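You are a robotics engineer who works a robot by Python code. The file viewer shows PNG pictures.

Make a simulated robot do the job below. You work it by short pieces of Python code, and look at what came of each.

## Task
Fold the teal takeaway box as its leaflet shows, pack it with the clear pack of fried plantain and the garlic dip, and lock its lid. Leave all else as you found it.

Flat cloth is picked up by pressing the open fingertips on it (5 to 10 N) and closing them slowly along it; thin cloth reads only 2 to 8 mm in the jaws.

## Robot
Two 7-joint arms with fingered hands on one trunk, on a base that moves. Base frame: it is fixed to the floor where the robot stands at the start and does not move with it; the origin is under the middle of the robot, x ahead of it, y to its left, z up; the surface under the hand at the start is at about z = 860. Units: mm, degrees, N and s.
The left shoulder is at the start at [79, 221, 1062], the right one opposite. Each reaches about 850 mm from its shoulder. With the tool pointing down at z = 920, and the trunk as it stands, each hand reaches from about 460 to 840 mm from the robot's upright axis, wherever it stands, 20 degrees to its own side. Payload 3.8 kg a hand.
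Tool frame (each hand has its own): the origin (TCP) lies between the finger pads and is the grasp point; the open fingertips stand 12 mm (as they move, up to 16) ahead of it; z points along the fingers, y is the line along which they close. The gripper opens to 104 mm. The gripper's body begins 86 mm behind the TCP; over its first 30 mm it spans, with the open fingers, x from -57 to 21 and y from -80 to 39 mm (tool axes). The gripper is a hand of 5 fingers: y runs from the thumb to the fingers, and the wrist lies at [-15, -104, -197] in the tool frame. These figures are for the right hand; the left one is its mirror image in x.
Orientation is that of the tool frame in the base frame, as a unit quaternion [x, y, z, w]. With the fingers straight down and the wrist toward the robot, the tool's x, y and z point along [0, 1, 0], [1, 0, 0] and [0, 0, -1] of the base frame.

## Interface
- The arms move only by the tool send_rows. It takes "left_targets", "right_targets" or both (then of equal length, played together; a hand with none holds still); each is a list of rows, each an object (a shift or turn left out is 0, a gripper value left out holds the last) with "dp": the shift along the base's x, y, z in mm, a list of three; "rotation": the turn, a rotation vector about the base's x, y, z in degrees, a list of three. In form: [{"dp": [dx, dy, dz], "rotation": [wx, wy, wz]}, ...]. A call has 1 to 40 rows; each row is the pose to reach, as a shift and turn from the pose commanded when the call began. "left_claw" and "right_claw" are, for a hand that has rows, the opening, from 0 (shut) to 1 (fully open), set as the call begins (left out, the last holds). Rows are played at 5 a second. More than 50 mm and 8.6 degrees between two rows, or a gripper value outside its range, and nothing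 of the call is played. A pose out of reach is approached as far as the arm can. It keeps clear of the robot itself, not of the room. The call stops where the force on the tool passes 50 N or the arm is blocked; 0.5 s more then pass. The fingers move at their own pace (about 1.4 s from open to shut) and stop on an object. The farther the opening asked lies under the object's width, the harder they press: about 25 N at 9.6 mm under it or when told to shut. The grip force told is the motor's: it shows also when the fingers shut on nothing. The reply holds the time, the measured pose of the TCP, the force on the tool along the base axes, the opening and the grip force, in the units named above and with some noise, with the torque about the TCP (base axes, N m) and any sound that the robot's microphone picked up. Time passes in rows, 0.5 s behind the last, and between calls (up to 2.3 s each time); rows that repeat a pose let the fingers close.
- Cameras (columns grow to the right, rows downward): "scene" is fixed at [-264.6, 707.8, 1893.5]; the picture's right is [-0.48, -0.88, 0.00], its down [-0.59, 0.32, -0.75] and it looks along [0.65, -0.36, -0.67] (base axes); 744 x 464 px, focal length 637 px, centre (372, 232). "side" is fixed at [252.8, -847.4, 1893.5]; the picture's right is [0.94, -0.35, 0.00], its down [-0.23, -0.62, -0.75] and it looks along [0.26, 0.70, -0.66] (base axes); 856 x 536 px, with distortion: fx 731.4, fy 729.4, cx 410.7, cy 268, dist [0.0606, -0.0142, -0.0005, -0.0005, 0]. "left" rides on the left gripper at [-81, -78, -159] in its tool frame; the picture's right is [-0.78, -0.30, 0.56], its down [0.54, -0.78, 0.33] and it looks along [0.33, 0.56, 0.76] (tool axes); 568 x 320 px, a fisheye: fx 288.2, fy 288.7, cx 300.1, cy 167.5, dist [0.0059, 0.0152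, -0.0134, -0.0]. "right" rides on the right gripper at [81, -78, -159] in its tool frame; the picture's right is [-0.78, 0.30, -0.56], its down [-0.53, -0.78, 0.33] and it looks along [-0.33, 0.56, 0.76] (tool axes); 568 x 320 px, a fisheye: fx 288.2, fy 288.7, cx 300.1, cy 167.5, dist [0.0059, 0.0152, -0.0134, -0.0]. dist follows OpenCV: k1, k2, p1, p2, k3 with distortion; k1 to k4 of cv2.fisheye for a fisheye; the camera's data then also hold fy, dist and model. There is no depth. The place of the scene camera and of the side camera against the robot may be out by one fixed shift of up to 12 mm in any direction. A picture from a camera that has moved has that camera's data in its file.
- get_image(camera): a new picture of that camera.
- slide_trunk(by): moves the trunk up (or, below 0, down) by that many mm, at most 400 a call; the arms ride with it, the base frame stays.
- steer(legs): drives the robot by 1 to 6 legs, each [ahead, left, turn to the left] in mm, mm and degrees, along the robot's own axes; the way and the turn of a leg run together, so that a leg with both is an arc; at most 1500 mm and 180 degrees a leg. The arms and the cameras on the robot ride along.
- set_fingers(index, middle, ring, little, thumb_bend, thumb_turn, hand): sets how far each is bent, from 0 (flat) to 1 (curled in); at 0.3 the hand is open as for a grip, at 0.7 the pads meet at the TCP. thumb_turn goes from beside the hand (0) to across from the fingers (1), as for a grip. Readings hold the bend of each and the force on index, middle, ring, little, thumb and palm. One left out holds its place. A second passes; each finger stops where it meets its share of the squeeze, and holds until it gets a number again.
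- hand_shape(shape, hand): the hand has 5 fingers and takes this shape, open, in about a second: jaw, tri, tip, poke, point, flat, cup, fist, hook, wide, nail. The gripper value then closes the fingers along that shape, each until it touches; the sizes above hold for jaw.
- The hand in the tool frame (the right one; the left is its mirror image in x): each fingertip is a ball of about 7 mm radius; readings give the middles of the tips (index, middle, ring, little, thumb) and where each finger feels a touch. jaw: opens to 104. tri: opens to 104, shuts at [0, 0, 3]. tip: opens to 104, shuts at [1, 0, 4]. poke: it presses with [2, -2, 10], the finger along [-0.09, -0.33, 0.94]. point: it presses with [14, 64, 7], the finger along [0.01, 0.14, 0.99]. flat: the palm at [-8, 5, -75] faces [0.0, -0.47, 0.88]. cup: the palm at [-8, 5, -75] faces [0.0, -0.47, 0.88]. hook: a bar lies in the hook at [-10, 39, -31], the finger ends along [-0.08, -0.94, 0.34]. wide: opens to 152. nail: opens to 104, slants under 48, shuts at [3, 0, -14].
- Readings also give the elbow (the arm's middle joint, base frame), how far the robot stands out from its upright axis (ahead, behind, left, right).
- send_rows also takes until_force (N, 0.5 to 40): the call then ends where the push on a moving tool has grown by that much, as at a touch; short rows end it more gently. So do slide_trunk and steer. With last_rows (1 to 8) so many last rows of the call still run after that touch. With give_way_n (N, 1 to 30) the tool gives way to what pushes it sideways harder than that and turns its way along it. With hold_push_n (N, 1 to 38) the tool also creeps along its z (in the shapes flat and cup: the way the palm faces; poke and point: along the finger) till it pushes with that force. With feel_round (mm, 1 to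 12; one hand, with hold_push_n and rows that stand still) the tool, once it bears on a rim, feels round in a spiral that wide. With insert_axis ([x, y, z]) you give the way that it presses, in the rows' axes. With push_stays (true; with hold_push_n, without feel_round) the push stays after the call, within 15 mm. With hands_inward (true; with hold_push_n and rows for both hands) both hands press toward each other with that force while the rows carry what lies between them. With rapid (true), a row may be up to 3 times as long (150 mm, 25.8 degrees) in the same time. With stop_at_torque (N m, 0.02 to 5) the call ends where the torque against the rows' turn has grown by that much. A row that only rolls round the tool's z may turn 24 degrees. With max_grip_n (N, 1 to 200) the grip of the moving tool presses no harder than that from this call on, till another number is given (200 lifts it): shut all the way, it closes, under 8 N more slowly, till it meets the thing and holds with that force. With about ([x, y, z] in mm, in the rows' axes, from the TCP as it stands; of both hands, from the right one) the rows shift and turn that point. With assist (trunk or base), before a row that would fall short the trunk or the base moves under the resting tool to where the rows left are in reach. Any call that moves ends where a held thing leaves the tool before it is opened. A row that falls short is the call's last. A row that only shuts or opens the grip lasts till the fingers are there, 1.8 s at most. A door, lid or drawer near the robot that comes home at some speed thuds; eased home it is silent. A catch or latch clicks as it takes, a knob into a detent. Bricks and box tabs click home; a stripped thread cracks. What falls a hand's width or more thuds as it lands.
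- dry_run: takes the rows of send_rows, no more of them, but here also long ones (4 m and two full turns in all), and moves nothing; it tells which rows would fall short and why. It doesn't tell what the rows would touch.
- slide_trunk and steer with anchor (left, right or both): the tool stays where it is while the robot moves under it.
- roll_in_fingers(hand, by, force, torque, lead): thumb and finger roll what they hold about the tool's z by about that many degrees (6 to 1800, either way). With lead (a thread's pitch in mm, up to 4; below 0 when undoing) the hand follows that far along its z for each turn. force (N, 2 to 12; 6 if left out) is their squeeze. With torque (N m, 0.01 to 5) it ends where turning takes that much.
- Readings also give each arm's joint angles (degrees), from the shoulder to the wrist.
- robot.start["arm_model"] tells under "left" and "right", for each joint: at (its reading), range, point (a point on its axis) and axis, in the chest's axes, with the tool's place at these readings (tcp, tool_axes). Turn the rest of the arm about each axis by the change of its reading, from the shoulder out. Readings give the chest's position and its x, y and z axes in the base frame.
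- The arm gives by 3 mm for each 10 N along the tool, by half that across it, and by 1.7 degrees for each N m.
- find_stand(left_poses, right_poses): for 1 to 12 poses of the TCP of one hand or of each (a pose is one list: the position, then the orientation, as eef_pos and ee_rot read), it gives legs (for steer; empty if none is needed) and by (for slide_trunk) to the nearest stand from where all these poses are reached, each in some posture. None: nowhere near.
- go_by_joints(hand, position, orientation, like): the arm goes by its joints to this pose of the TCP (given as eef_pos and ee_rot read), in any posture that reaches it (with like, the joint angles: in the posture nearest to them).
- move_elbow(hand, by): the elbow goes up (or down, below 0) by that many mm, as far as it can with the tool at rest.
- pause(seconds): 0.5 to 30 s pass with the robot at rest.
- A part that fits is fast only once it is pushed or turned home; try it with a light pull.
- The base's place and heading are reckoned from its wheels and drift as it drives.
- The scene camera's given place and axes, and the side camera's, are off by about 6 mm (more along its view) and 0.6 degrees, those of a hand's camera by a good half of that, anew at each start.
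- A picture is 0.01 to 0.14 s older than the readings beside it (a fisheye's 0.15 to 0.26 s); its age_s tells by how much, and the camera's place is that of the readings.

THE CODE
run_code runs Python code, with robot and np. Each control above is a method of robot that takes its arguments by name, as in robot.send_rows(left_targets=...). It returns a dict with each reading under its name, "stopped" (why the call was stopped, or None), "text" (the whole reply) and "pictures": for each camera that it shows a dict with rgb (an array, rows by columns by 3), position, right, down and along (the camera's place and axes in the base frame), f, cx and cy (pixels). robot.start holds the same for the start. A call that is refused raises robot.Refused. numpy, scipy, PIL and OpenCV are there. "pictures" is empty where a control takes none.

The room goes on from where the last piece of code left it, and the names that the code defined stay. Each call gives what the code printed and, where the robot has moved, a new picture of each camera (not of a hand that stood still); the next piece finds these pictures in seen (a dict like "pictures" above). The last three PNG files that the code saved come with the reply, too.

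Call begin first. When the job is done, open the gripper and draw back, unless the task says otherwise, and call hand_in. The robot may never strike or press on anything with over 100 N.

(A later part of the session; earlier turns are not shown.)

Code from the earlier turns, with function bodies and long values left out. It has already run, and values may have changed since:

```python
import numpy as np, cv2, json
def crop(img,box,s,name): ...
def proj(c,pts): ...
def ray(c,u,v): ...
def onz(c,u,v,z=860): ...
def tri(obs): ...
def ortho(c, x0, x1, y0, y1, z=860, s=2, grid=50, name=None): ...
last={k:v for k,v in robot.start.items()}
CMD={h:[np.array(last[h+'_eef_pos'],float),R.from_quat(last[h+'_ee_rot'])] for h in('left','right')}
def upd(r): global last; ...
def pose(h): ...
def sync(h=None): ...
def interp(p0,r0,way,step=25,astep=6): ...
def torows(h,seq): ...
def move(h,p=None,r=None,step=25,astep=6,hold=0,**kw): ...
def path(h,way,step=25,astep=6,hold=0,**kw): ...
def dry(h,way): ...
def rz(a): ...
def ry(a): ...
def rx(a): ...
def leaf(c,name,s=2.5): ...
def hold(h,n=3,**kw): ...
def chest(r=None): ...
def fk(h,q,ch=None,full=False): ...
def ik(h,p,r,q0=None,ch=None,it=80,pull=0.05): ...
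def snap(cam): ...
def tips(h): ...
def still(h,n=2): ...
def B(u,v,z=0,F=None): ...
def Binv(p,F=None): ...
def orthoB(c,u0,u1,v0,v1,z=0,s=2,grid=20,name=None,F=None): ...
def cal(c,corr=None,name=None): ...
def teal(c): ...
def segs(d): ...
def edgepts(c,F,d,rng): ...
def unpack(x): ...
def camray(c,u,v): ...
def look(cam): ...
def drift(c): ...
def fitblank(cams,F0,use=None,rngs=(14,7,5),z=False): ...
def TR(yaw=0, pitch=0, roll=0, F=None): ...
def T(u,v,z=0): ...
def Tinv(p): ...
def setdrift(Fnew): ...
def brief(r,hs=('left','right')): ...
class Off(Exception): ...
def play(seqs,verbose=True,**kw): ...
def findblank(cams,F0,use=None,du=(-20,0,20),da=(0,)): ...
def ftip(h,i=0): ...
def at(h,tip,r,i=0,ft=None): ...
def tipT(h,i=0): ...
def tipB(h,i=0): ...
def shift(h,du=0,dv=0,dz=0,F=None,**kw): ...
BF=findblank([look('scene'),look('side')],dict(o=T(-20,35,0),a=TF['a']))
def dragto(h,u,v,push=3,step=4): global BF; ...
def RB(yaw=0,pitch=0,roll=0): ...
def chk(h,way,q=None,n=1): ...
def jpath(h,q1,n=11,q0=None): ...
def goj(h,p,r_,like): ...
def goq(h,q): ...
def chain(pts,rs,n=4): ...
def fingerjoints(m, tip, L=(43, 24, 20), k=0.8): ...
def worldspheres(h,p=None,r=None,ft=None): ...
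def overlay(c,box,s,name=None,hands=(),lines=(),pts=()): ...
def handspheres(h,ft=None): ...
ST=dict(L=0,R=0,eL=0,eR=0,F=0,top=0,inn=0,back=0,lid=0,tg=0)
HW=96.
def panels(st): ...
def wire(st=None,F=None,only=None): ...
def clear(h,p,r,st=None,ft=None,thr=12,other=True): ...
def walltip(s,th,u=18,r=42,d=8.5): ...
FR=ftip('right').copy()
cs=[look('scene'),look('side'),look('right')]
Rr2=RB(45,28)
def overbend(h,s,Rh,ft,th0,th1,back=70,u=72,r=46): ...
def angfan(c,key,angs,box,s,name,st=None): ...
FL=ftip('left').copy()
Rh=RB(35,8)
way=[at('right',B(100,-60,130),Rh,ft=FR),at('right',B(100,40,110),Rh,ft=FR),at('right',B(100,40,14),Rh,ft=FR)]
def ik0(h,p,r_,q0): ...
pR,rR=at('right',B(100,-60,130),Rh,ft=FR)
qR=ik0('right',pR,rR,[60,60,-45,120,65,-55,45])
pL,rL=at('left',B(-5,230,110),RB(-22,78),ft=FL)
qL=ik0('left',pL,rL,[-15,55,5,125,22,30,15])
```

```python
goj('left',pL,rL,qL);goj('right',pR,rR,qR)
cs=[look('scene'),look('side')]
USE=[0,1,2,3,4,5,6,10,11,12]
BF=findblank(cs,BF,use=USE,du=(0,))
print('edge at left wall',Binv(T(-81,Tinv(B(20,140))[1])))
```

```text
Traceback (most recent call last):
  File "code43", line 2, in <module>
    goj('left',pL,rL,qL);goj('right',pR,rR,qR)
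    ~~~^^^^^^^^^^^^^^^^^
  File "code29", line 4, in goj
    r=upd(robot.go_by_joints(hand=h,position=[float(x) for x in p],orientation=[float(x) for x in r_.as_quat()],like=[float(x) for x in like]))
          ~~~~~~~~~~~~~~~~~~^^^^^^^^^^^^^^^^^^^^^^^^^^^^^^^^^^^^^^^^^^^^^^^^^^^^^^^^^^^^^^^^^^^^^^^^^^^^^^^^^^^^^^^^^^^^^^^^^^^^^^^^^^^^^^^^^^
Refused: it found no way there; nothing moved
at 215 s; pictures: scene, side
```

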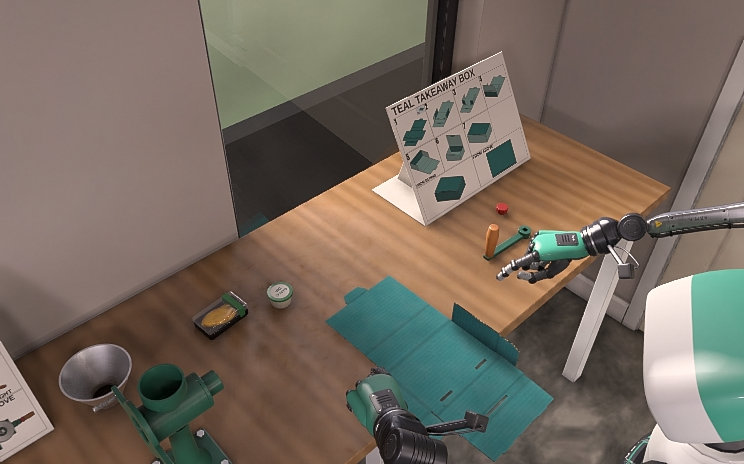

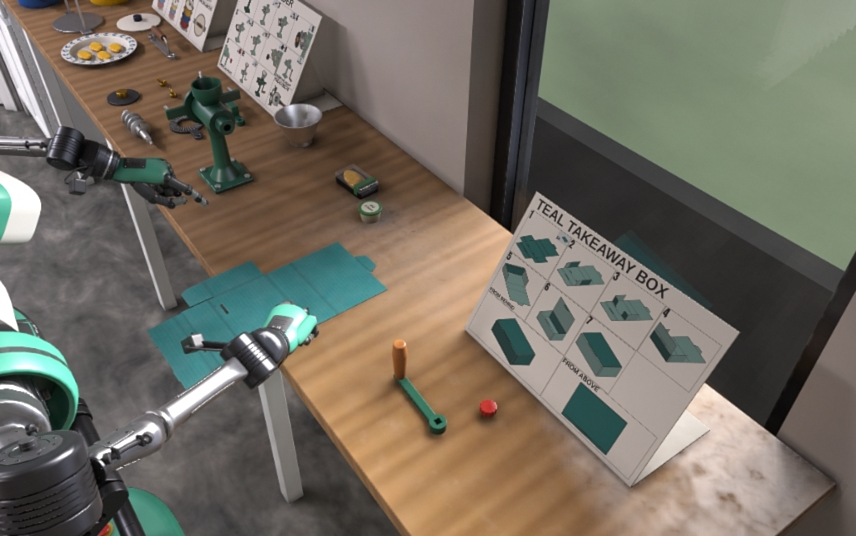

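```python
def goqs(h,q1,n=2):
    q0=np.array(last[h+'_joint angles'])
    for t in np.linspace(0,1,n+1)[1:]: goq(h,q0+(np.array(q1)-q0)*t)
goqs('left',qL,2);goqs('right',qR,2)
cs=[look('scene'),look('side')]
USE=[0,1,2,3,4,5,6,10,11,12]
BF=findblank(cs,BF,use=USE,du=(0,))
print('edge at left wall',Binv(T(-81,Tinv(B(20,140))[1])))
```

```text
t=217.6 stopped=None
  left T=[-89.7 189.7 134.9] F=[ 0.1  0.1 -0.2] M=[0.01, -0.01, 0.02] open=0.0 ff=[0.0, 0.0, 0.0, 0.0, 0.0, 0.1]
[20.8, 65.5, -22.9, 136.1, 45.5, -7.0, 23.4] [-450.8  601.5  118. ]
Traceback (most recent call last):
  File "code44", line 5, in <module>
    goqs('left',qL,2);goqs('right',qR,2)
    ~~~~^^^^^^^^^^^^^
  File "code44", line 4, in goqs
    for t in np.linspace(0,1,n+1)[1:]: goq(h,q0+(np.array(q1)-q0)*t)
                                       ~~~^^^^^^^^^^^^^^^^^^^^^^^^^^
  File "code31", line 3, in goq
    p,Rt=fk(h,q);return goj(h,p,R.from_matrix(Rt),q)
                        ~~~^^^^^^^^^^^^^^^^^^^^^^^^^
  File "code29", line 4, in goj
    r=upd(robot.go_by_joints(hand=h,position=[float(x) for x in p],orientation=[float(x) for x in r_.as_quat()],like=[float(x) for x in like]))
          ~~~~~~~~~~~~~~~~~~^^^^^^^^^^^^^^^^^^^^^^^^^^^^^^^^^^^^^^^^^^^^^^^^^^^^^^^^^^^^^^^^^^^^^^^^^^^^^^^^^^^^^^^^^^^^^^^^^^^^^^^^^^^^^^^^^^
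Refused: it found no way there; nothing moved
at 218 s; pictures: scene, left, side
```

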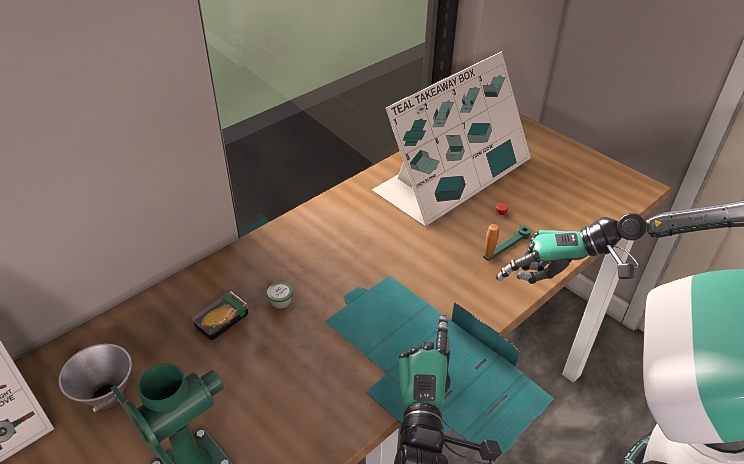

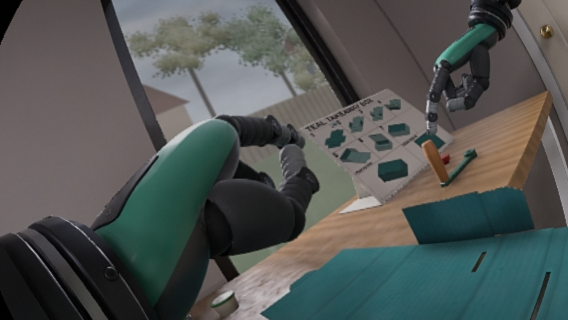

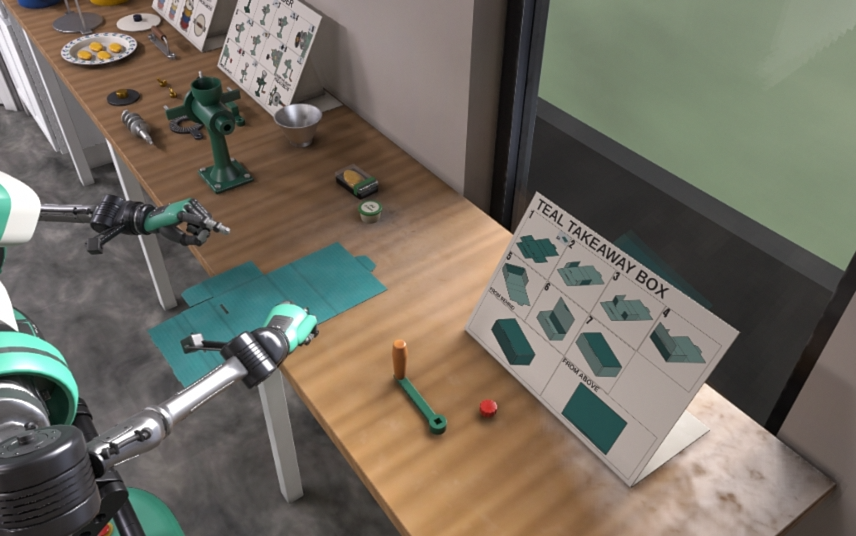

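```python
for q in ([-15,62,15,125,25,20,10.],[-5,62,0,128,28,20,15.]):
    try:
        jpath('left',q,4);goq('left',np.array(q));break
    except robot.Refused as e: print(e)
```

```text
0.0 tcp [-90.  187.7 135.4] tip [-73.7 154.5 187.6] cam [-264.7  267.9  166.7] wrist [-223.2  365.9  159. ] elbow [-449.   602.   118.3]
0.3 tcp [-58.9 241.7 149.4] tip [-50.1 208.8 203.5] cam [-244.6  300.2  143.6] wrist [-214.4  402.5  145.9] elbow [-474.1  602.   111. ]
0.7 tcp [-42.1 302.7 156.5] tip [-39.8 266.2 209. ] cam [-228.9  340.9  117.2] wrist [-212.7  445.3  132.4] elbow [-501.4  602.1  109.2]
1.0 tcp [-39.6 365.  158.4] tip [-42.1 321.8 205.5] cam [-220.2  390.6   90.2] wrist [-219.3  492.9  120.7] elbow [-529.7  602.4  113.4]
t=219.3 stopped=None
  left T=[-39.6 365.1 158.8] F=[-0.3 -0.5  0.3] M=[0.01, 0.0, -0.03] open=0.0 ff=[0.0, 0.0, 0.1, 0.0, 0.1, 0.0]
[-14.5, 61.6, 15.1, 125.0, 23.2, 20.0, 11.8] [-527.9  603.   109.2]
at 219 s; pictures: scene, left, side
```

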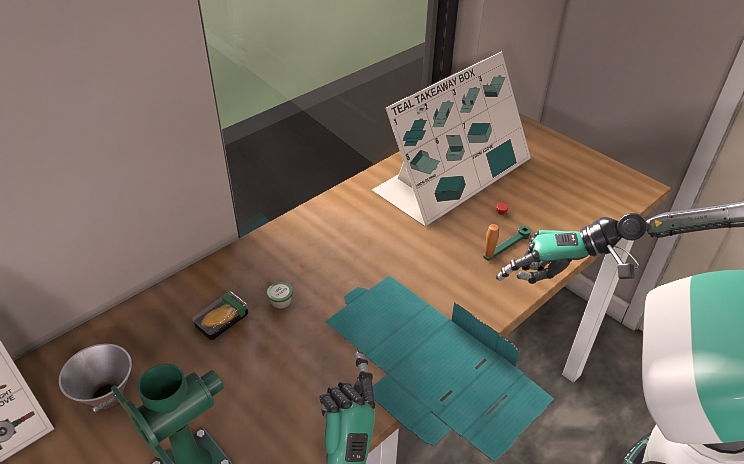

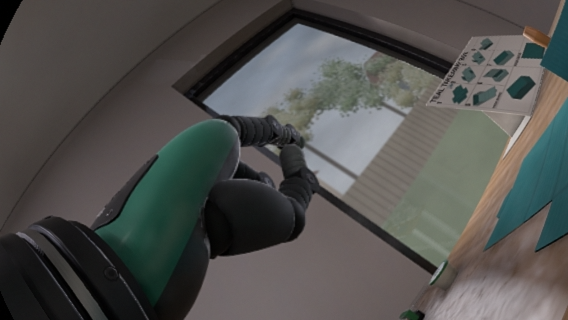

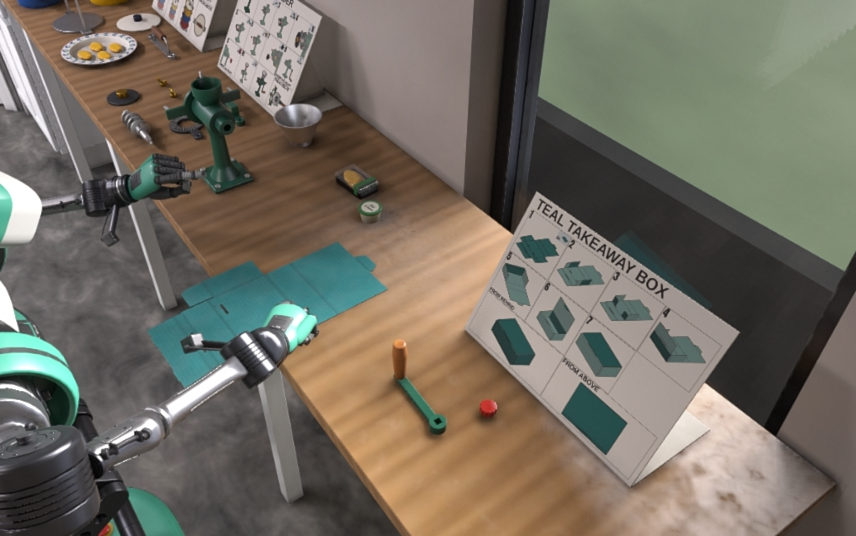

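```python
goqs('right',qR,2)
cs=[look('scene'),look('side')]
USE=[0,1,2,3,4,5,6,10,11,12]
BF=findblank(cs,BF,use=USE,du=(0,))
print('edge at left wall',Binv(T(-81,Tinv(B(20,140))[1])))
FR=ftip('right').copy();FL=ftip('left').copy();print(FR,FL)
Rh=RB(35,8)
way=[at('right',B(100,38,110),Rh,ft=FR),at('right',B(100,38,14),Rh,ft=FR)]
d=dry('right',way)
if 'every row' in d['text']:
    path('right',way,hold=1)
    r=shift('right',dz=-14,step=2,until_force=2);print(tipB('right'))
    r=hold('right',5,hold_push_n=10,push_stays=True);print(tipB('right'))
```

```text
t=221.6 stopped=None
  right T=[  26.  -166.3  197.9] F=[0.7 0.  0.4] M=[0.0, 0.0, 0.01] open=96.1 ff=[0.0, 0.1, 0.1, 0.0, 0.0, 0.0]
[34.8, 87.6, -22.0, 125.8, 18.2, -29.5, 79.1] [-461.1 -392.2  238.9]
t=223.4 stopped=None
  right T=[-59.6  -1.5 127.6] F=[-0.  -0.2 -0.4] M=[-0.03, 0.03, 0.03] open=96.1 ff=[0.0, 0.0, 0.0, 0.0, 0.0, 0.0]
[73.3, 58.6, -48.2, 123.7, 70.5, -70.6, 22.2] [-335.1 -339.   186.2]
fit [269.2 195.5 861.7] 15.8 [(83, 0.35), (50, 0.15)]
  in T: [-123.2  107.7    0. ] 1.37
edge at left wall [ 45.5 139.4   0. ]
[13.8 62.3 -0.2] [-13.5  62.5   0.6]
every row is in reach
right fingertips at the last pose, as now bent (base frame): [[354.0, 258.0, 876.0], [324.0, 184.0, 923.0], [334.0, 172.0, 928.0], [342.0, 164.0, 931.0], [329.0, 234.0, 898.0]]
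t=225.6 stopped=None
  right T=[-67.7 100.3   4.5] F=[-0.1  0.   0.6] M=[-0.02, -0.03, 0.04] open=96.1 ff=[0.0, 0.0, 0.0, 0.0, 0.0, 0.1]
t=227.5 stopped=stopped in row 7 (right hand): the force on the tool changed by as much as was asked; the commanded pose now lies on the row's line, as far along as the tool got
  right T=[-68.2  99.7  -3.8] F=[-0.7 -1.1  2.1] M=[0.1, -0.06, -0.02] open=0.0 ff=[1.9, 0.0, 0.0, 0.0, 0.1, 0.0]
  >right_touch: [[14.6, 61.7, 5.6], -, -, -, -]
  >stopped in row 7 (right hand): the force on the tool changed by as much as was asked; the commanded pose now lies on the row's line, as far along as the tool got
[98.2 37.9  6.1]
t=228.7 stopped=None
  right T=[-64.4 100.9  -5.5] F=[-1.5 -2.1  6.7] M=[0.35, -0.21, -0.01] open=0.0 ff=[6.7, 0.1, 0.0, 0.1, 0.0, 0.0]
  >left_mean force: [-0.12, 0.17, -0.24]
  >right_mean force: [-0.7, -1.92, 5.7]
  >right_still pressing with: 10
  >right_touch: [[14.0, 63.1, 4.0], -, -, -, -]
[101.9  39.    5.5]
at 229 s; pictures: scene, right, side
```

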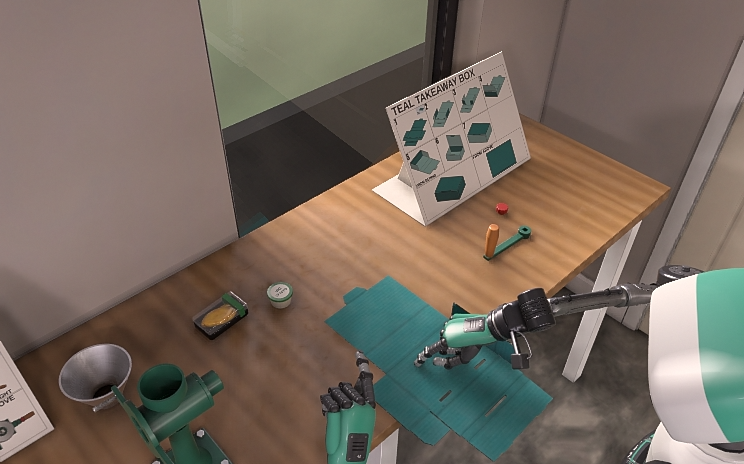

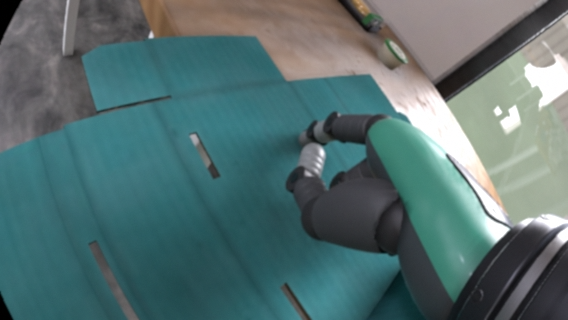

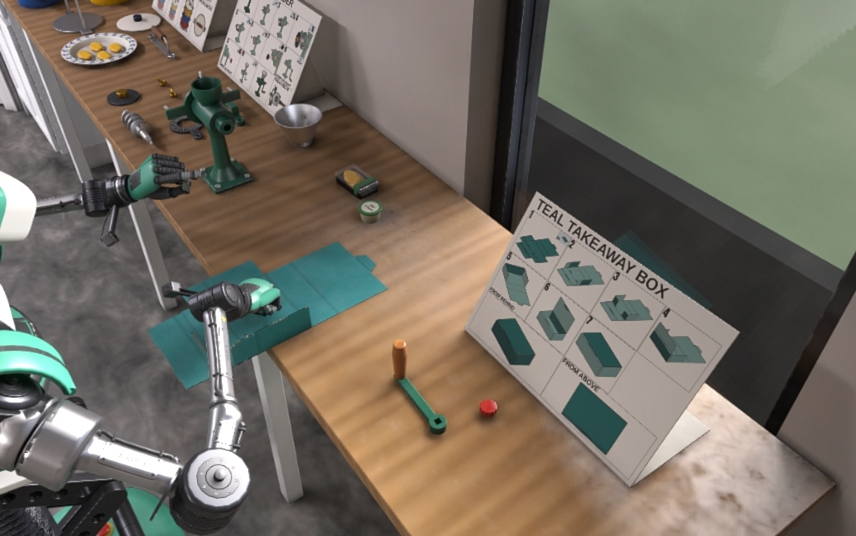

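```python
r=hold('right',5,hold_push_n=13,push_stays=True,verbose=False)
BF=findblank([look('scene'),look('side')],BF,use=USE,du=(0,))
Rl=RB(-22,88)
way=[at('left',B(5,230,140),RB(-22,80),ft=FL),at('left',B(0,220,60),Rl,ft=FL),at('left',B(0,210,-28),Rl,ft=FL),at('left',B(5,140,-28),Rl,ft=FL)]
for p,r_ in interp(*CMD['left'],way,40,15): print(Binv(p),clear('left',p,r_,thr=20))
d=dry('left',way+[at('left',walltip(1,th,u=27),Rl,ft=FL) for th in(-20,20,60,75)])
assert 'every row' in d['text']
path('left',way,step=30,hold=1)
r=move('left',*at('left',walltip(1,-20,u=27),Rl,ft=FL),step=4,until_force=3)
assert not r['stopped']
r=play({'left':[at('left',walltip(1,th,u=27),Rl,ft=FL) for th in np.linspace(-20,35,12)[1:]]+[at('left',walltip(1,35,u=27),Rl,ft=FL)]*2})
overlay(look('right'),(0,0,568,320),2.4,'b.png',lines=wire({**ST,'L':35}));
```

```text
fit [270.3 197.2 861.7] 15.85 [(78, 0.23), (74, 0.17)]
  in T: [-121.7  109.1    0. ] 1.41
[ 66.2 252.1 138.7] []
[ 43.9 250.3 118.7] []
[ 21.7 248.6  98.6] []
[ -0.6 246.8  78.6] []
[  0.5 242.4  51.6] []
[  1.5 238.   24.6] []
[  2.5 233.6  -2.4] []
[  2.5 230.2 -31.8] []
[  2.5 226.9 -61.1] []
[  2.5 223.6 -90.4] []
[  5.  188.6 -90.4] []
[  7.5 153.6 -90.4] []
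every row is in reach
left fingertips at the last pose, as now bent (base frame): [[265.0, 316.0, 900.0], [208.0, 345.0, 832.0], [203.0, 361.0, 829.0], [201.0, 373.0, 829.0], [236.0, 314.0, 869.0]]
t=233.9 stopped=None
  left T=[-119.3  261.7  -91.5] F=[ 0.1  0.9 -0.2] M=[-0.03, 0.02, 0.02] open=0.0 ff=[0.1, 0.1, 0.1, 0.0, 0.0, 0.0]
  >right_still pressing with: 13
  >right_touch: [[15.1, 62.0, 3.5], -, -, -, -]
t=235.6 stopped=None
  left T=[-96.9 256.3 -86.3] F=[ 0.7 -0.3  0.4] M=[0.01, 0.01, -0.01] open=0.0 ff=[0.0, 0.0, 0.0, 0.1, 0.1, 0.0]
  >right_still pressing with: 13
  >right_touch: [[14.8, 63.6, 4.1], -, -, -, -]
t=238.4 stopped=None
  left T=[-96.9 258.  -47.1] F=[-0.2  1.  -1.9] M=[0.02, 0.03, 0.03] open=96.0 ff=[2.0, 0.1, 0.1, 0.0, 0.0, 0.0]
  >left_mean force: [0.06, 0.57, -2.06]
  >left_touch: [[-18.2, 68.1, 5.2], -, -, -, -]
  >right_mean force: [-0.89, -2.4, 13.75]
  >right_still pressing with: 13
  >right_touch: [[14.0, 61.9, 4.0], -, -, -, -]
at 238 s; pictures: scene, left, side, b.png
```

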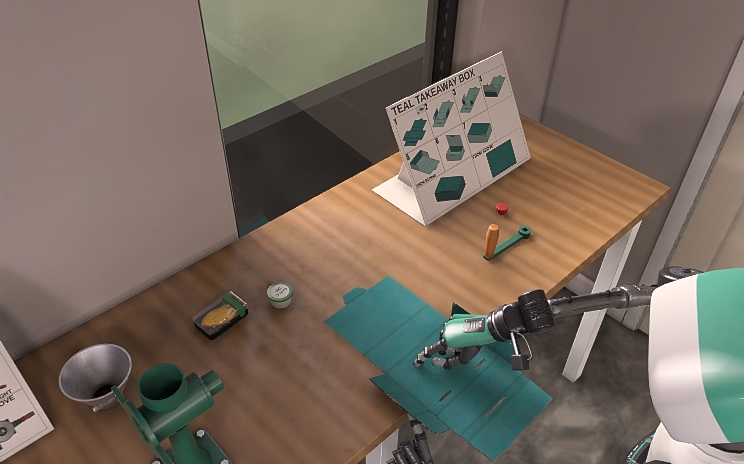

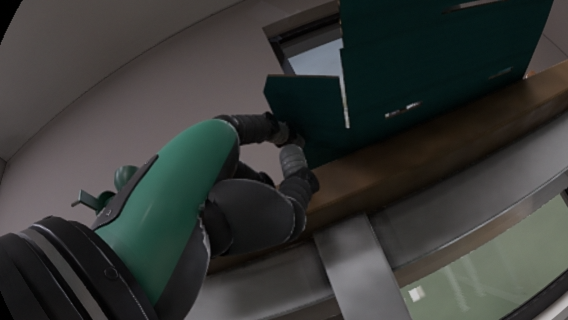

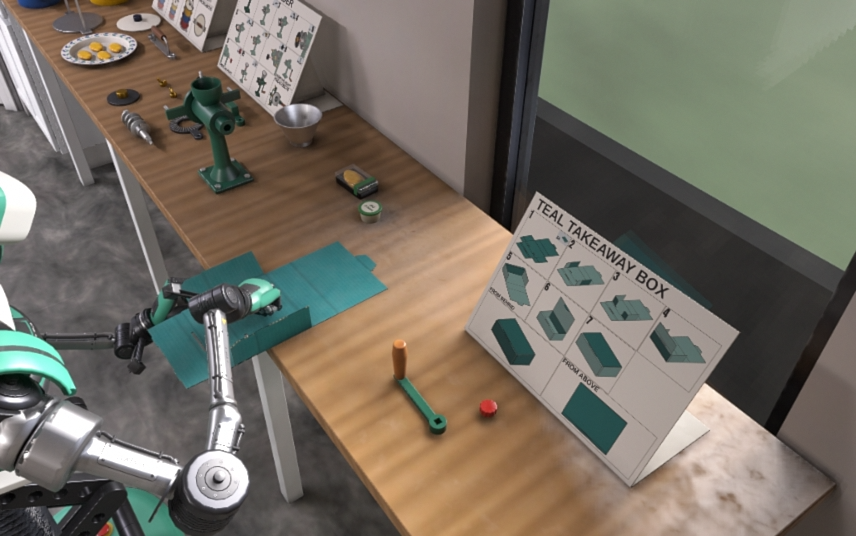

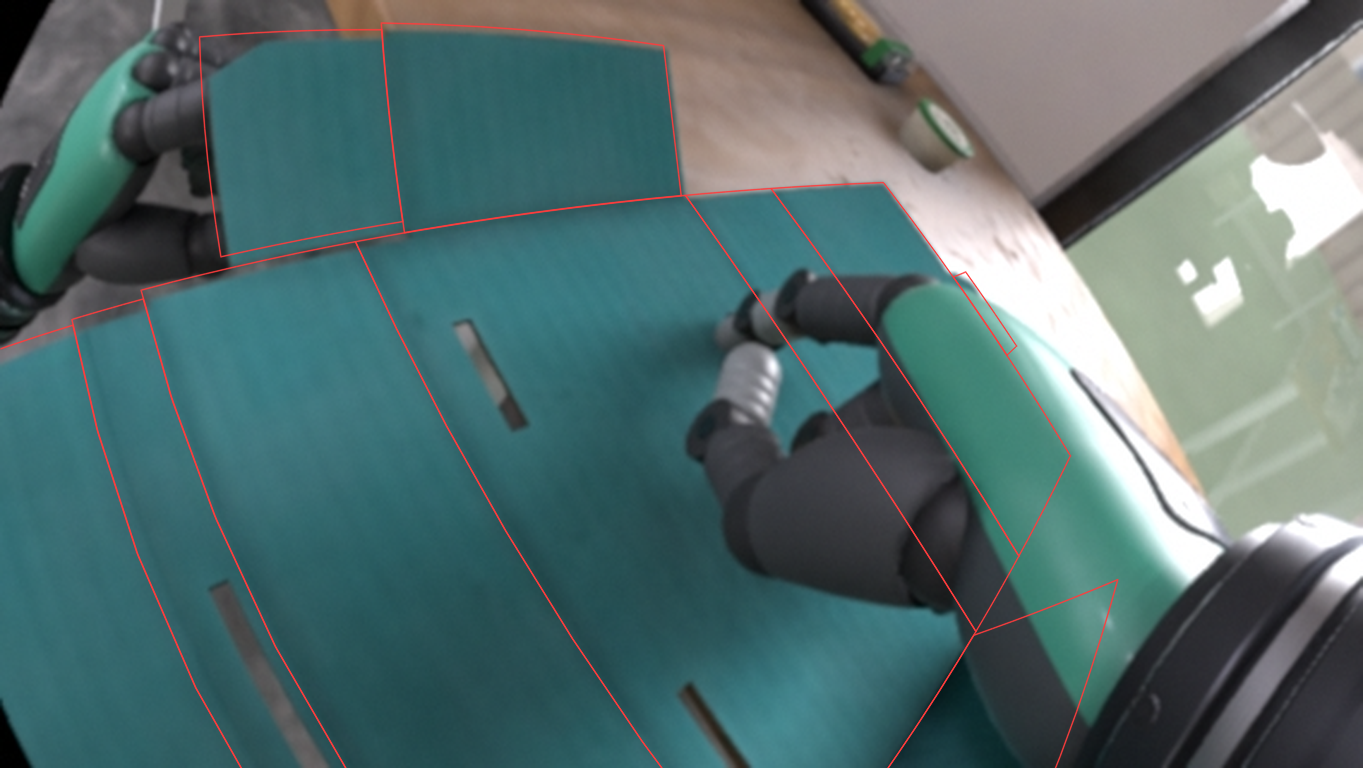

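```python
r=play({'left':[at('left',walltip(1,th,u=27+(th-35)*0.45),Rl,ft=FL) for th in np.linspace(35,72,10)[1:]]+[at('left',walltip(1,72,u=43.6),Rl,ft=FL)]*2})
ST['L']=41
path('left',[at('left',B(35,165,40),Rl,ft=FL),at('left',B(20,200,90),RB(-22,75),ft=FL)],step=12,verbose=False)
Rl2=RB(-45,28)
way=[at('left',B(35,200,100),RB(-30,55),ft=FL),at('left',B(58,180,70),Rl2,ft=FL),at('left',B(74,165,26),Rl2,ft=FL)]
for p,r_ in interp(*CMD['left'],way,40,15): print(Binv(p),clear('left',p,r_,thr=20))
d=dry('left',way+[at('left',walltip(1,th,u=76,r=46),Rl2,ft=FL) for th in(48,90,130)])
assert 'every row' in d['text']
path('left',way,step=20,hold=1)
r=play({'left':[at('left',B(76,v,26),Rl2,ft=FL) for v in(158,152,146,140)]+[at('left',walltip(1,th,u=76,r=46),Rl2,ft=FL) for th in np.linspace(48,90,10)]})
overbend('left',1,Rl2,FL,90,124,back=72,u=76)
angfan(look('right'),'L',(80,90,100),(40,0,340,140),4,'a.png')
angfan(look('scene'),'L',(80,90,100),(350,330,470,450),8,'b.png');
```

```text
t=241.2 stopped=None
  left T=[-79.2 242.6 -26.3] F=[-1.5  2.2  0.2] M=[-0.03, -0.05, -0.01] open=96.0 ff=[1.4, 0.1, 0.0, 0.0, 0.1, 0.0]
  >left_touch: [[-19.7, 66.8, 6.2], -, -, -, -]
  >right_still pressing with: 13
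  >right_touch: [[14.0, 61.7, 4.7], -, -, -, -]
[  9.9 224.3  39.5] []
[ 10.3 229.9  49.1] []
[ 16.3 229.5  46.5] []
[ 22.3 229.1  43.8] []
[ 28.3 228.8  41.2] []
[ 36.3 221.3  19.2] []
[ 44.3 213.8  -2.8] []
every row is in reach
left fingertips at the last pose, as now bent (base frame): [[324.0, 288.0, 902.0], [258.0, 352.0, 920.0], [260.0, 367.0, 923.0], [265.0, 379.0, 927.0], [286.0, 304.0, 911.0]]
t=248.9 stopped=None
  left T=[-83.8 324.3  -3.8] F=[ 0.1 -0.3 -0.3] M=[0.01, 0.03, 0.03] open=96.0 ff=[0.0, 0.0, 0.0, 0.0, 0.1, 0.0]
  >right_still pressing with: 13
  >right_touch: [[15.1, 63.8, 3.0], -, -, -, -]
t=252.1 stopped=None
  left T=[-78.8 263.7  14.5] F=[0.3 1.3 0.2] M=[-0.02, 0.02, 0.04] open=0.0 ff=[1.3, 0.1, 0.0, 0.1, 0.0, 0.0]
  >left_touch: [[-18.9, 69.7, 5.3], -, -, -, -]
  >right_still pressing with: 13
  >right_touch: [[13.6, 62.4, 4.0], -, -, -, -]
t=255.1 stopped=None
  left T=[-78.  237.   12.1] F=[-0.6  0.7  0.6] M=[-0.04, -0.03, 0.06] open=96.0 ff=[1.1, 0.0, 0.0, 0.0, 0.1, 0.0]
  >left_mean force: [-0.49, 0.62, 0.57]
  >left_touch: [[-19.5, 68.5, 5.6], -, -, -, -]
  >right_mean force: [0.09, -0.45, 13.25]
  >right_still pressing with: 13
  >right_touch: [[13.2, 61.9, 4.0], -, -, -, -]
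tip [76.6 77.6 42.4]
at 257 s; pictures: scene, left, side, a.png, b.png
```

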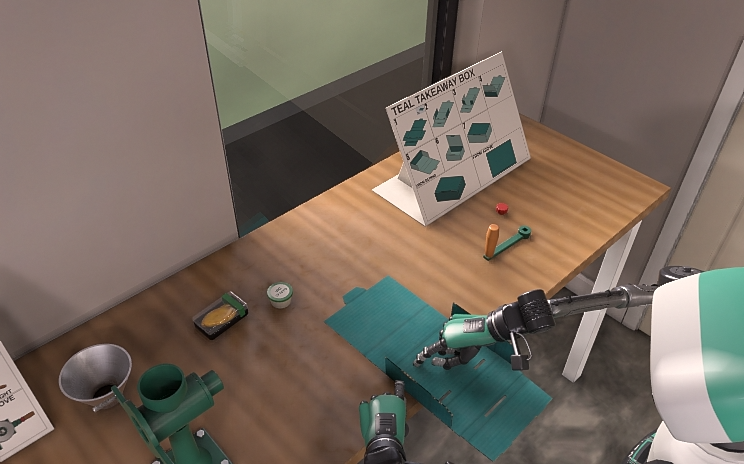

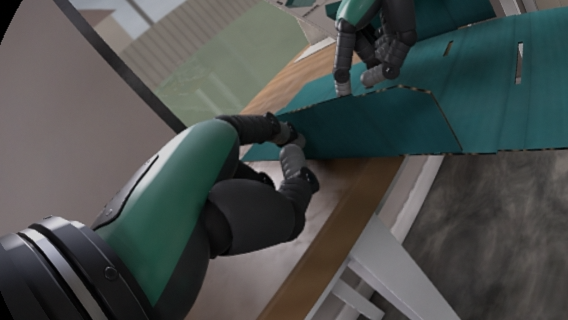

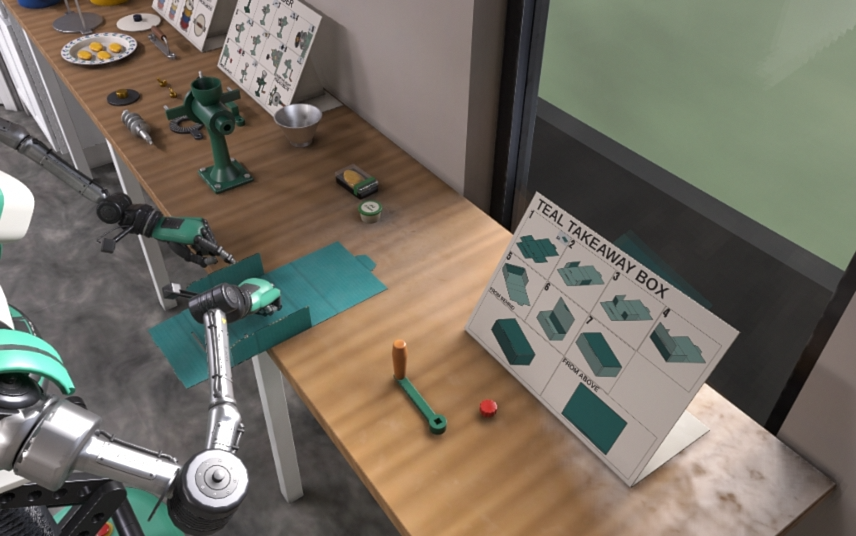

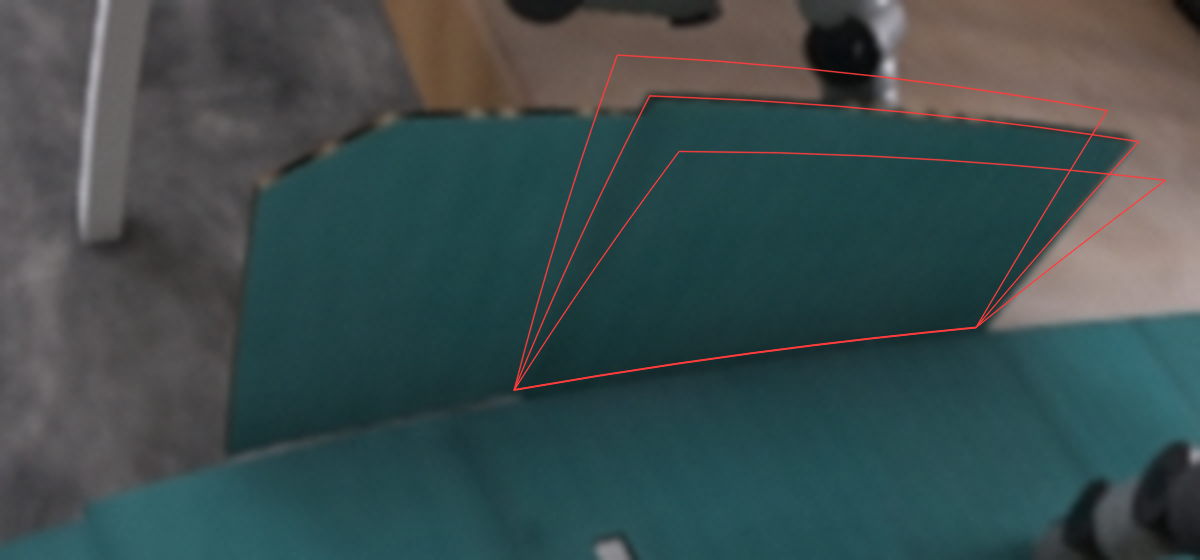

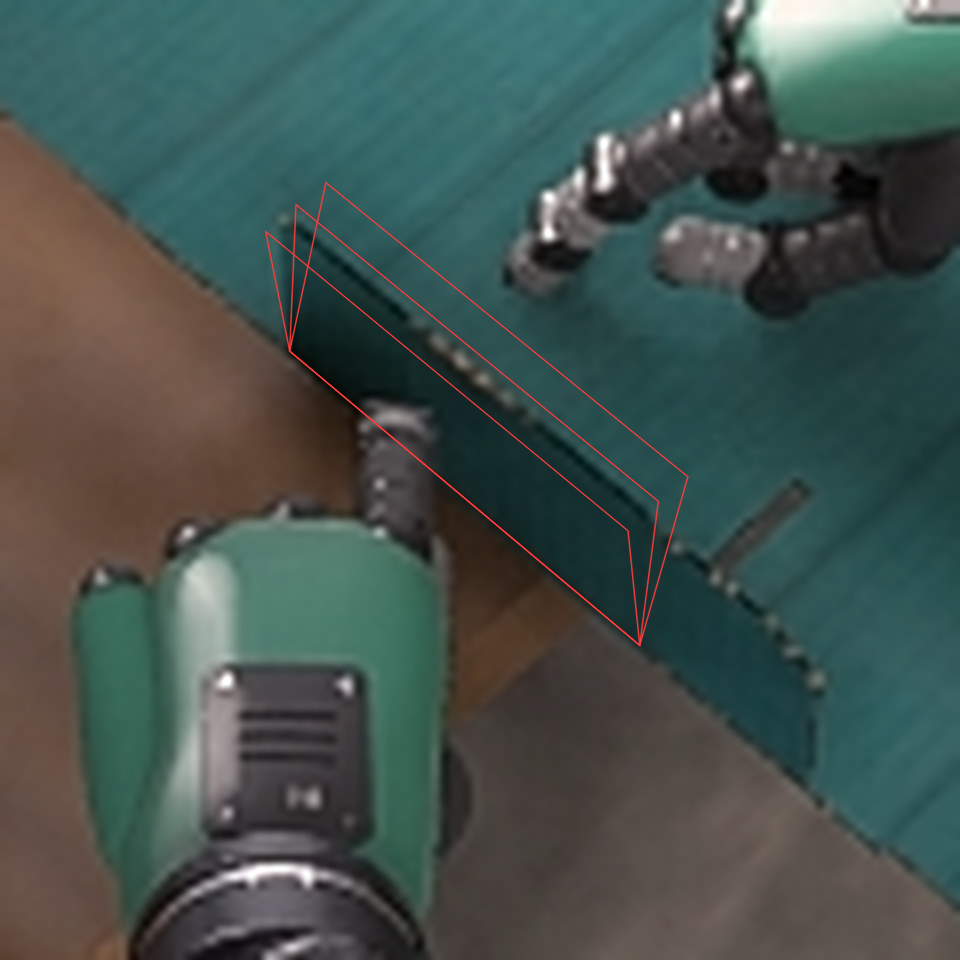

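```python
overbend('left',1,Rl2,FL,80,128,back=72,u=76)
ST['L']=89.5
angfan(look('scene'),'L',(85,90,95),(350,330,470,450),8,'a.png')
angfan(look('side'),'R',(85,90,95),(215,290,335,380),9,'b.png');
```

```text
t=260.9 stopped=None
  left T=[-78.5 233.2  11. ] F=[0.3 1.2 0.3] M=[-0.08, 0.01, 0.06] open=0.3 ff=[1.2, 0.1, 0.1, 0.1, 0.0, 0.1]
  >left_mean force: [-0.36, 1.45, 0.23]
  >left_touch: [[-19.6, 68.7, 4.2], -, -, -, -]
  >right_mean force: [-0.13, -0.53, 13.04]
  >right_still pressing with: 13
  >right_touch: [[13.6, 62.9, 4.2], -, -, -, -]
tip [76.2 74.5 39.9]
at 263 s; pictures: scene, side, a.png, b.png
```

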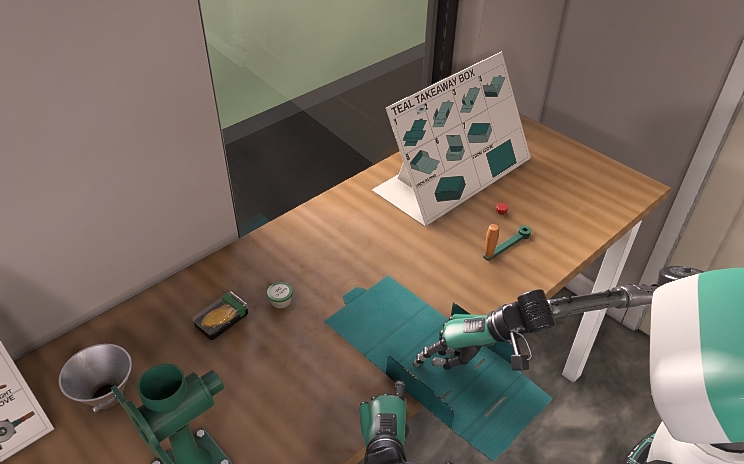

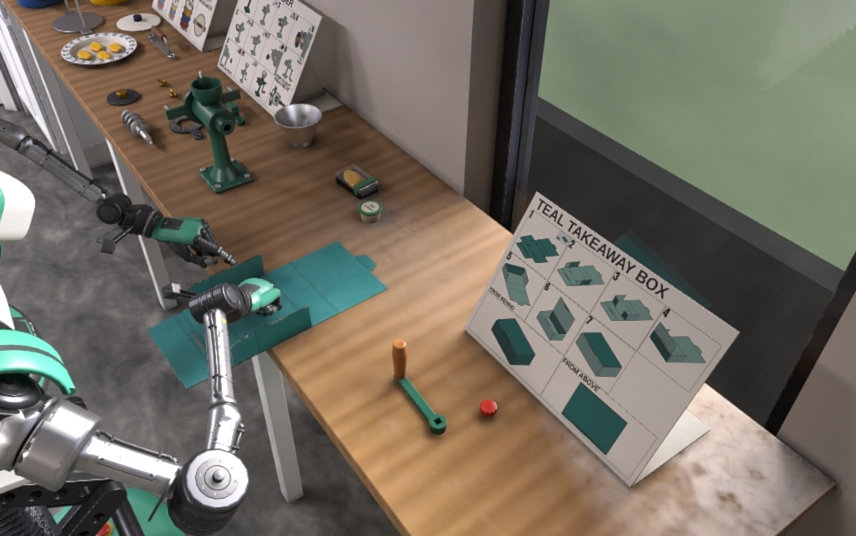

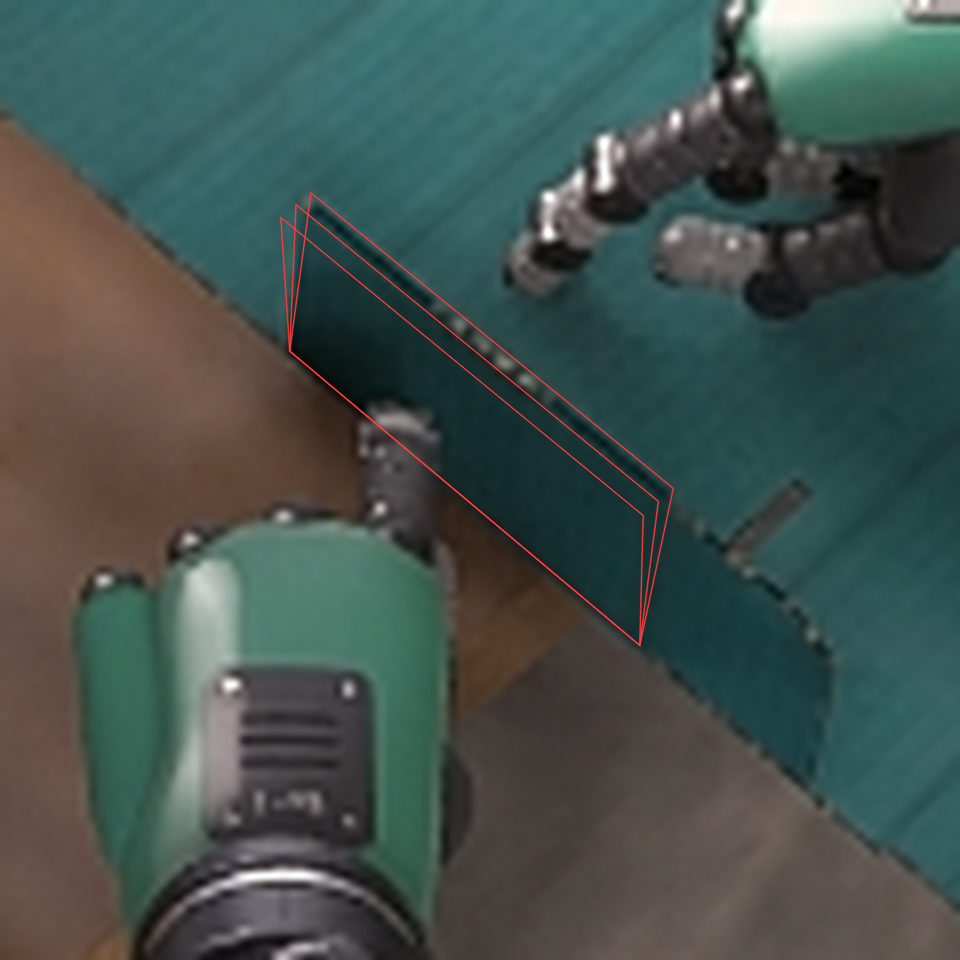

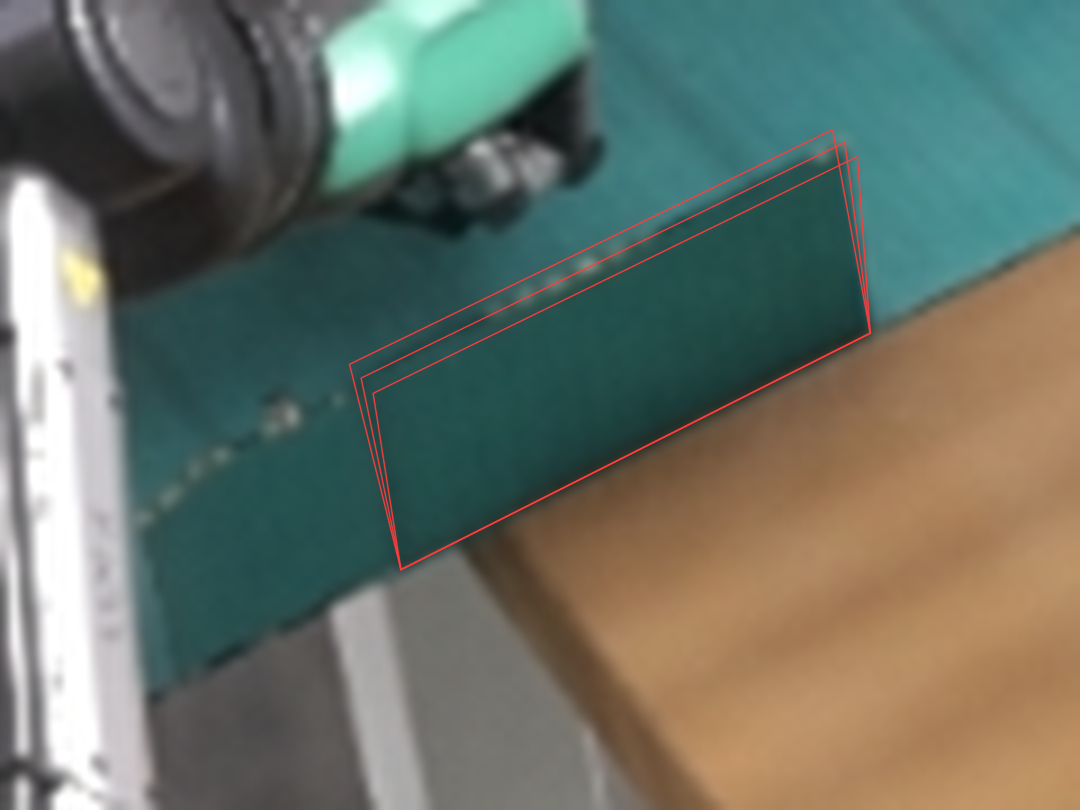

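```python
ST['L']=93;ST['R']=90.5
def eartip(s,e,r=37,d=8.5,z=22):
    t=np.radians(e)
    return B(14.5-r*np.cos(t)-d*np.sin(t),s*(HW-r*np.sin(t)+d*np.cos(t)),z)
def earpose(h,e,ft,pit=18,**k):
    s=1 if h=='left' else -1
    return at(h,eartip(s,e,**k),RB(-s*(42-np.clip(e,0,130)*0.25),pit),ft=ft)
for e in(-15,0,30,60,90,110,128):
    p,r_=earpose('left',e,FL);print(e,clear('left',p,r_,{**ST,'eL':max(e,0)},thr=20))
print(last['left_joint angles'])
way=[at('left',B(60,150,60),Rl2,ft=FL),at('left',B(-15,145,45),RB(-42,18),ft=FL),earpose('left',-15,FL)]
for p,r_ in interp(*CMD['left'],way,40,15): print(Binv(p),clear('left',p,r_,thr=20))
full=way+[earpose('left',e,FL) for e in(30,60,90,128)]
dry('left',full);chk('left',full)
```

```text
-15 ['eL:index12 13']
0 ['eL:index12 4', 'F:index12 18']
30 ['eL:index12 4', 'F:index12 16']
60 ['floor:index12 19', 'eL:index12 3', 'F:index12 16']
90 ['floor:index12 16', 'eL:index12 2', 'F:index12 16']
110 ['floor:index12 16', 'eL:index12 2']
128 ['floor:index12 16', 'L:index4 16', 'eL:index12 1']
[-29.2, 118.6, 10.4, 127.8, 115.0, 14.8, -22.2]
[ 38.3 182.9  21.5] []
[ 30.3 198.8  31.2] []
[  3.5 197.5  29.5] []
[-23.4 196.2  27.9] []
[-50.3 194.9  26.3] []
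[-54.3 163.7   3.3] ['eL:index12 13']
left hand would fall short: row 2, 3, 4, 5, 6, 7 (row 2: joint 4 at its end (1 is at the shoulder); short by 16.0 mm and 2.0 degrees; the last pose is in reach with the trunk moved by 50.0 mm; with assist the robot looks for a place from which the rows are in reach)
left fingertips at the last pose, as now bent (base frame): [[282.0, 265.0, 883.0], [197.0, 280.0, 916.0], [191.0, 294.0, 921.0], [188.0, 306.0, 925.0], [245.0, 256.0, 900.0]]
[  5.2  92.8 -14.1 130.5  90.6  -8.7 -11.9] 0.0 0.0 elbow [-472.8  633.5  254.3] wrist [-219.8  446.9  156.3]
[ 35.  106.3 -45.1 142.   51.7 -14.1  34.1] 47.2 5.0 elbow [-508.7  627.6  314.4] wrist [-272.2  442.1  180. ]
[ 37.3  95.5 -50.9 142.   36.6 -23.3  42.6] 53.8 5.8 elbow [-487.7  634.3  262.6] wrist [-271.6  412.2  151. ]
[ 34.7  87.5 -50.2 142.   20.4 -40.9  58.6] 109.0 12.1 elbow [-470.2  632.2  225.1] wrist [-271.7  385.   136.3]
[ 31.   72.6 -48.5 142.   13.9 -59.4  59.6] 105.8 12.6 elbow [-445.4  613.5  154.9] wrist [-274.1  334.1  123.9]
[ 30.4  56.5 -49.6 142.    7.  -74.7  57.5] 71.4 9.1 elbow [-422.4  572.6   86.9] wrist [-281.3  277.8  127. ]
[ 29.4  42.4 -49.5 142.   -1.6 -86.7  56. ] 28.2 3.9 elbow [-408.5  522.    37.6] wrist [-289.9  233.8  143.8]
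at 263 s; pictures: scene, side
```

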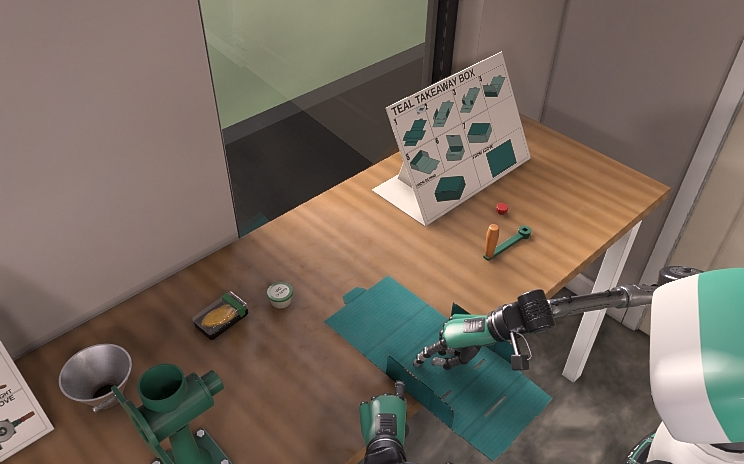

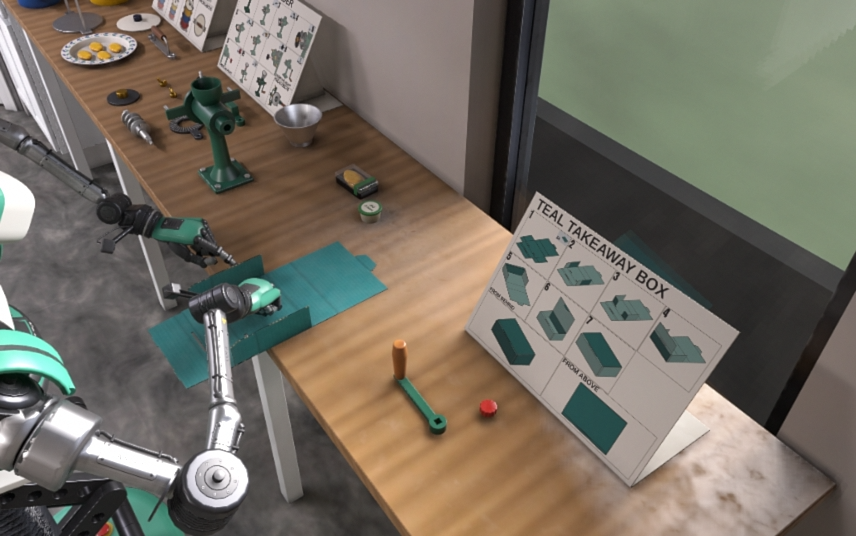

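```python
path('left',[at('left',B(76,140,50),Rl2,ft=FL),at('left',B(90,180,110),RB(-40,22),ft=FL)],step=20,verbose=False)
sync('right')
r=hold('right',6,hold_push_n=4)
def dragto(h,u,v,push=4,step=4,k=1.15,use=None):
    global BF
    o=Tinv(BF['o']);du,dv=u-o[0],v-o[1]
    r=shift(h,du*k,dv*k,step=step,hold_push_n=push)
    BF=findblank([look('scene'),look('side')],dict(o=T(u,v,0),a=BF['a']),use=use,du=(-12,0,12),da=(-3,0,3))
    print('tip in blank',tipB(h))
USE=[0,4,6,10,12,5,11]
dragto('right',-66,109,use=USE)
overlay(look('scene'),(300,240,570,464),4,'a.png',lines=wire());
```

```text
t=266.2 stopped=None
  right T=[-66.8 101.6  -2.6] F=[0.9 1.7 6.1] M=[0.34, -0.16, 0.01] open=95.8 ff=[6.6, 0.0, 0.0, 0.0, 0.0, 0.1]
  >left_mean force: [0.05, 0.02, -0.14]
  >right_mean force: [1.0, 1.83, 8.24]
  >right_touch: [[14.6, 62.4, 4.8], -, -, -, -]
t=270.1 stopped=None
  right T=[ -3.3 100.8  -2.7] F=[-1.   0.7  1.5] M=[0.05, -0.04, 0.05] open=95.8 ff=[1.0, 0.1, 0.1, 0.0, 0.0, 0.0]
  >right_touch: [[13.0, 61.6, 5.5], -, -, -, -]
fit [310.1 212.3 861.7] 11.59 [(61, 0.19), (58, 0.16)]
  in T: [-79.4 113.7   0. ] -2.85
tip in blank [116.1  40.5   7.8]
at 270 s; pictures: scene, right, left, side, a.png
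```

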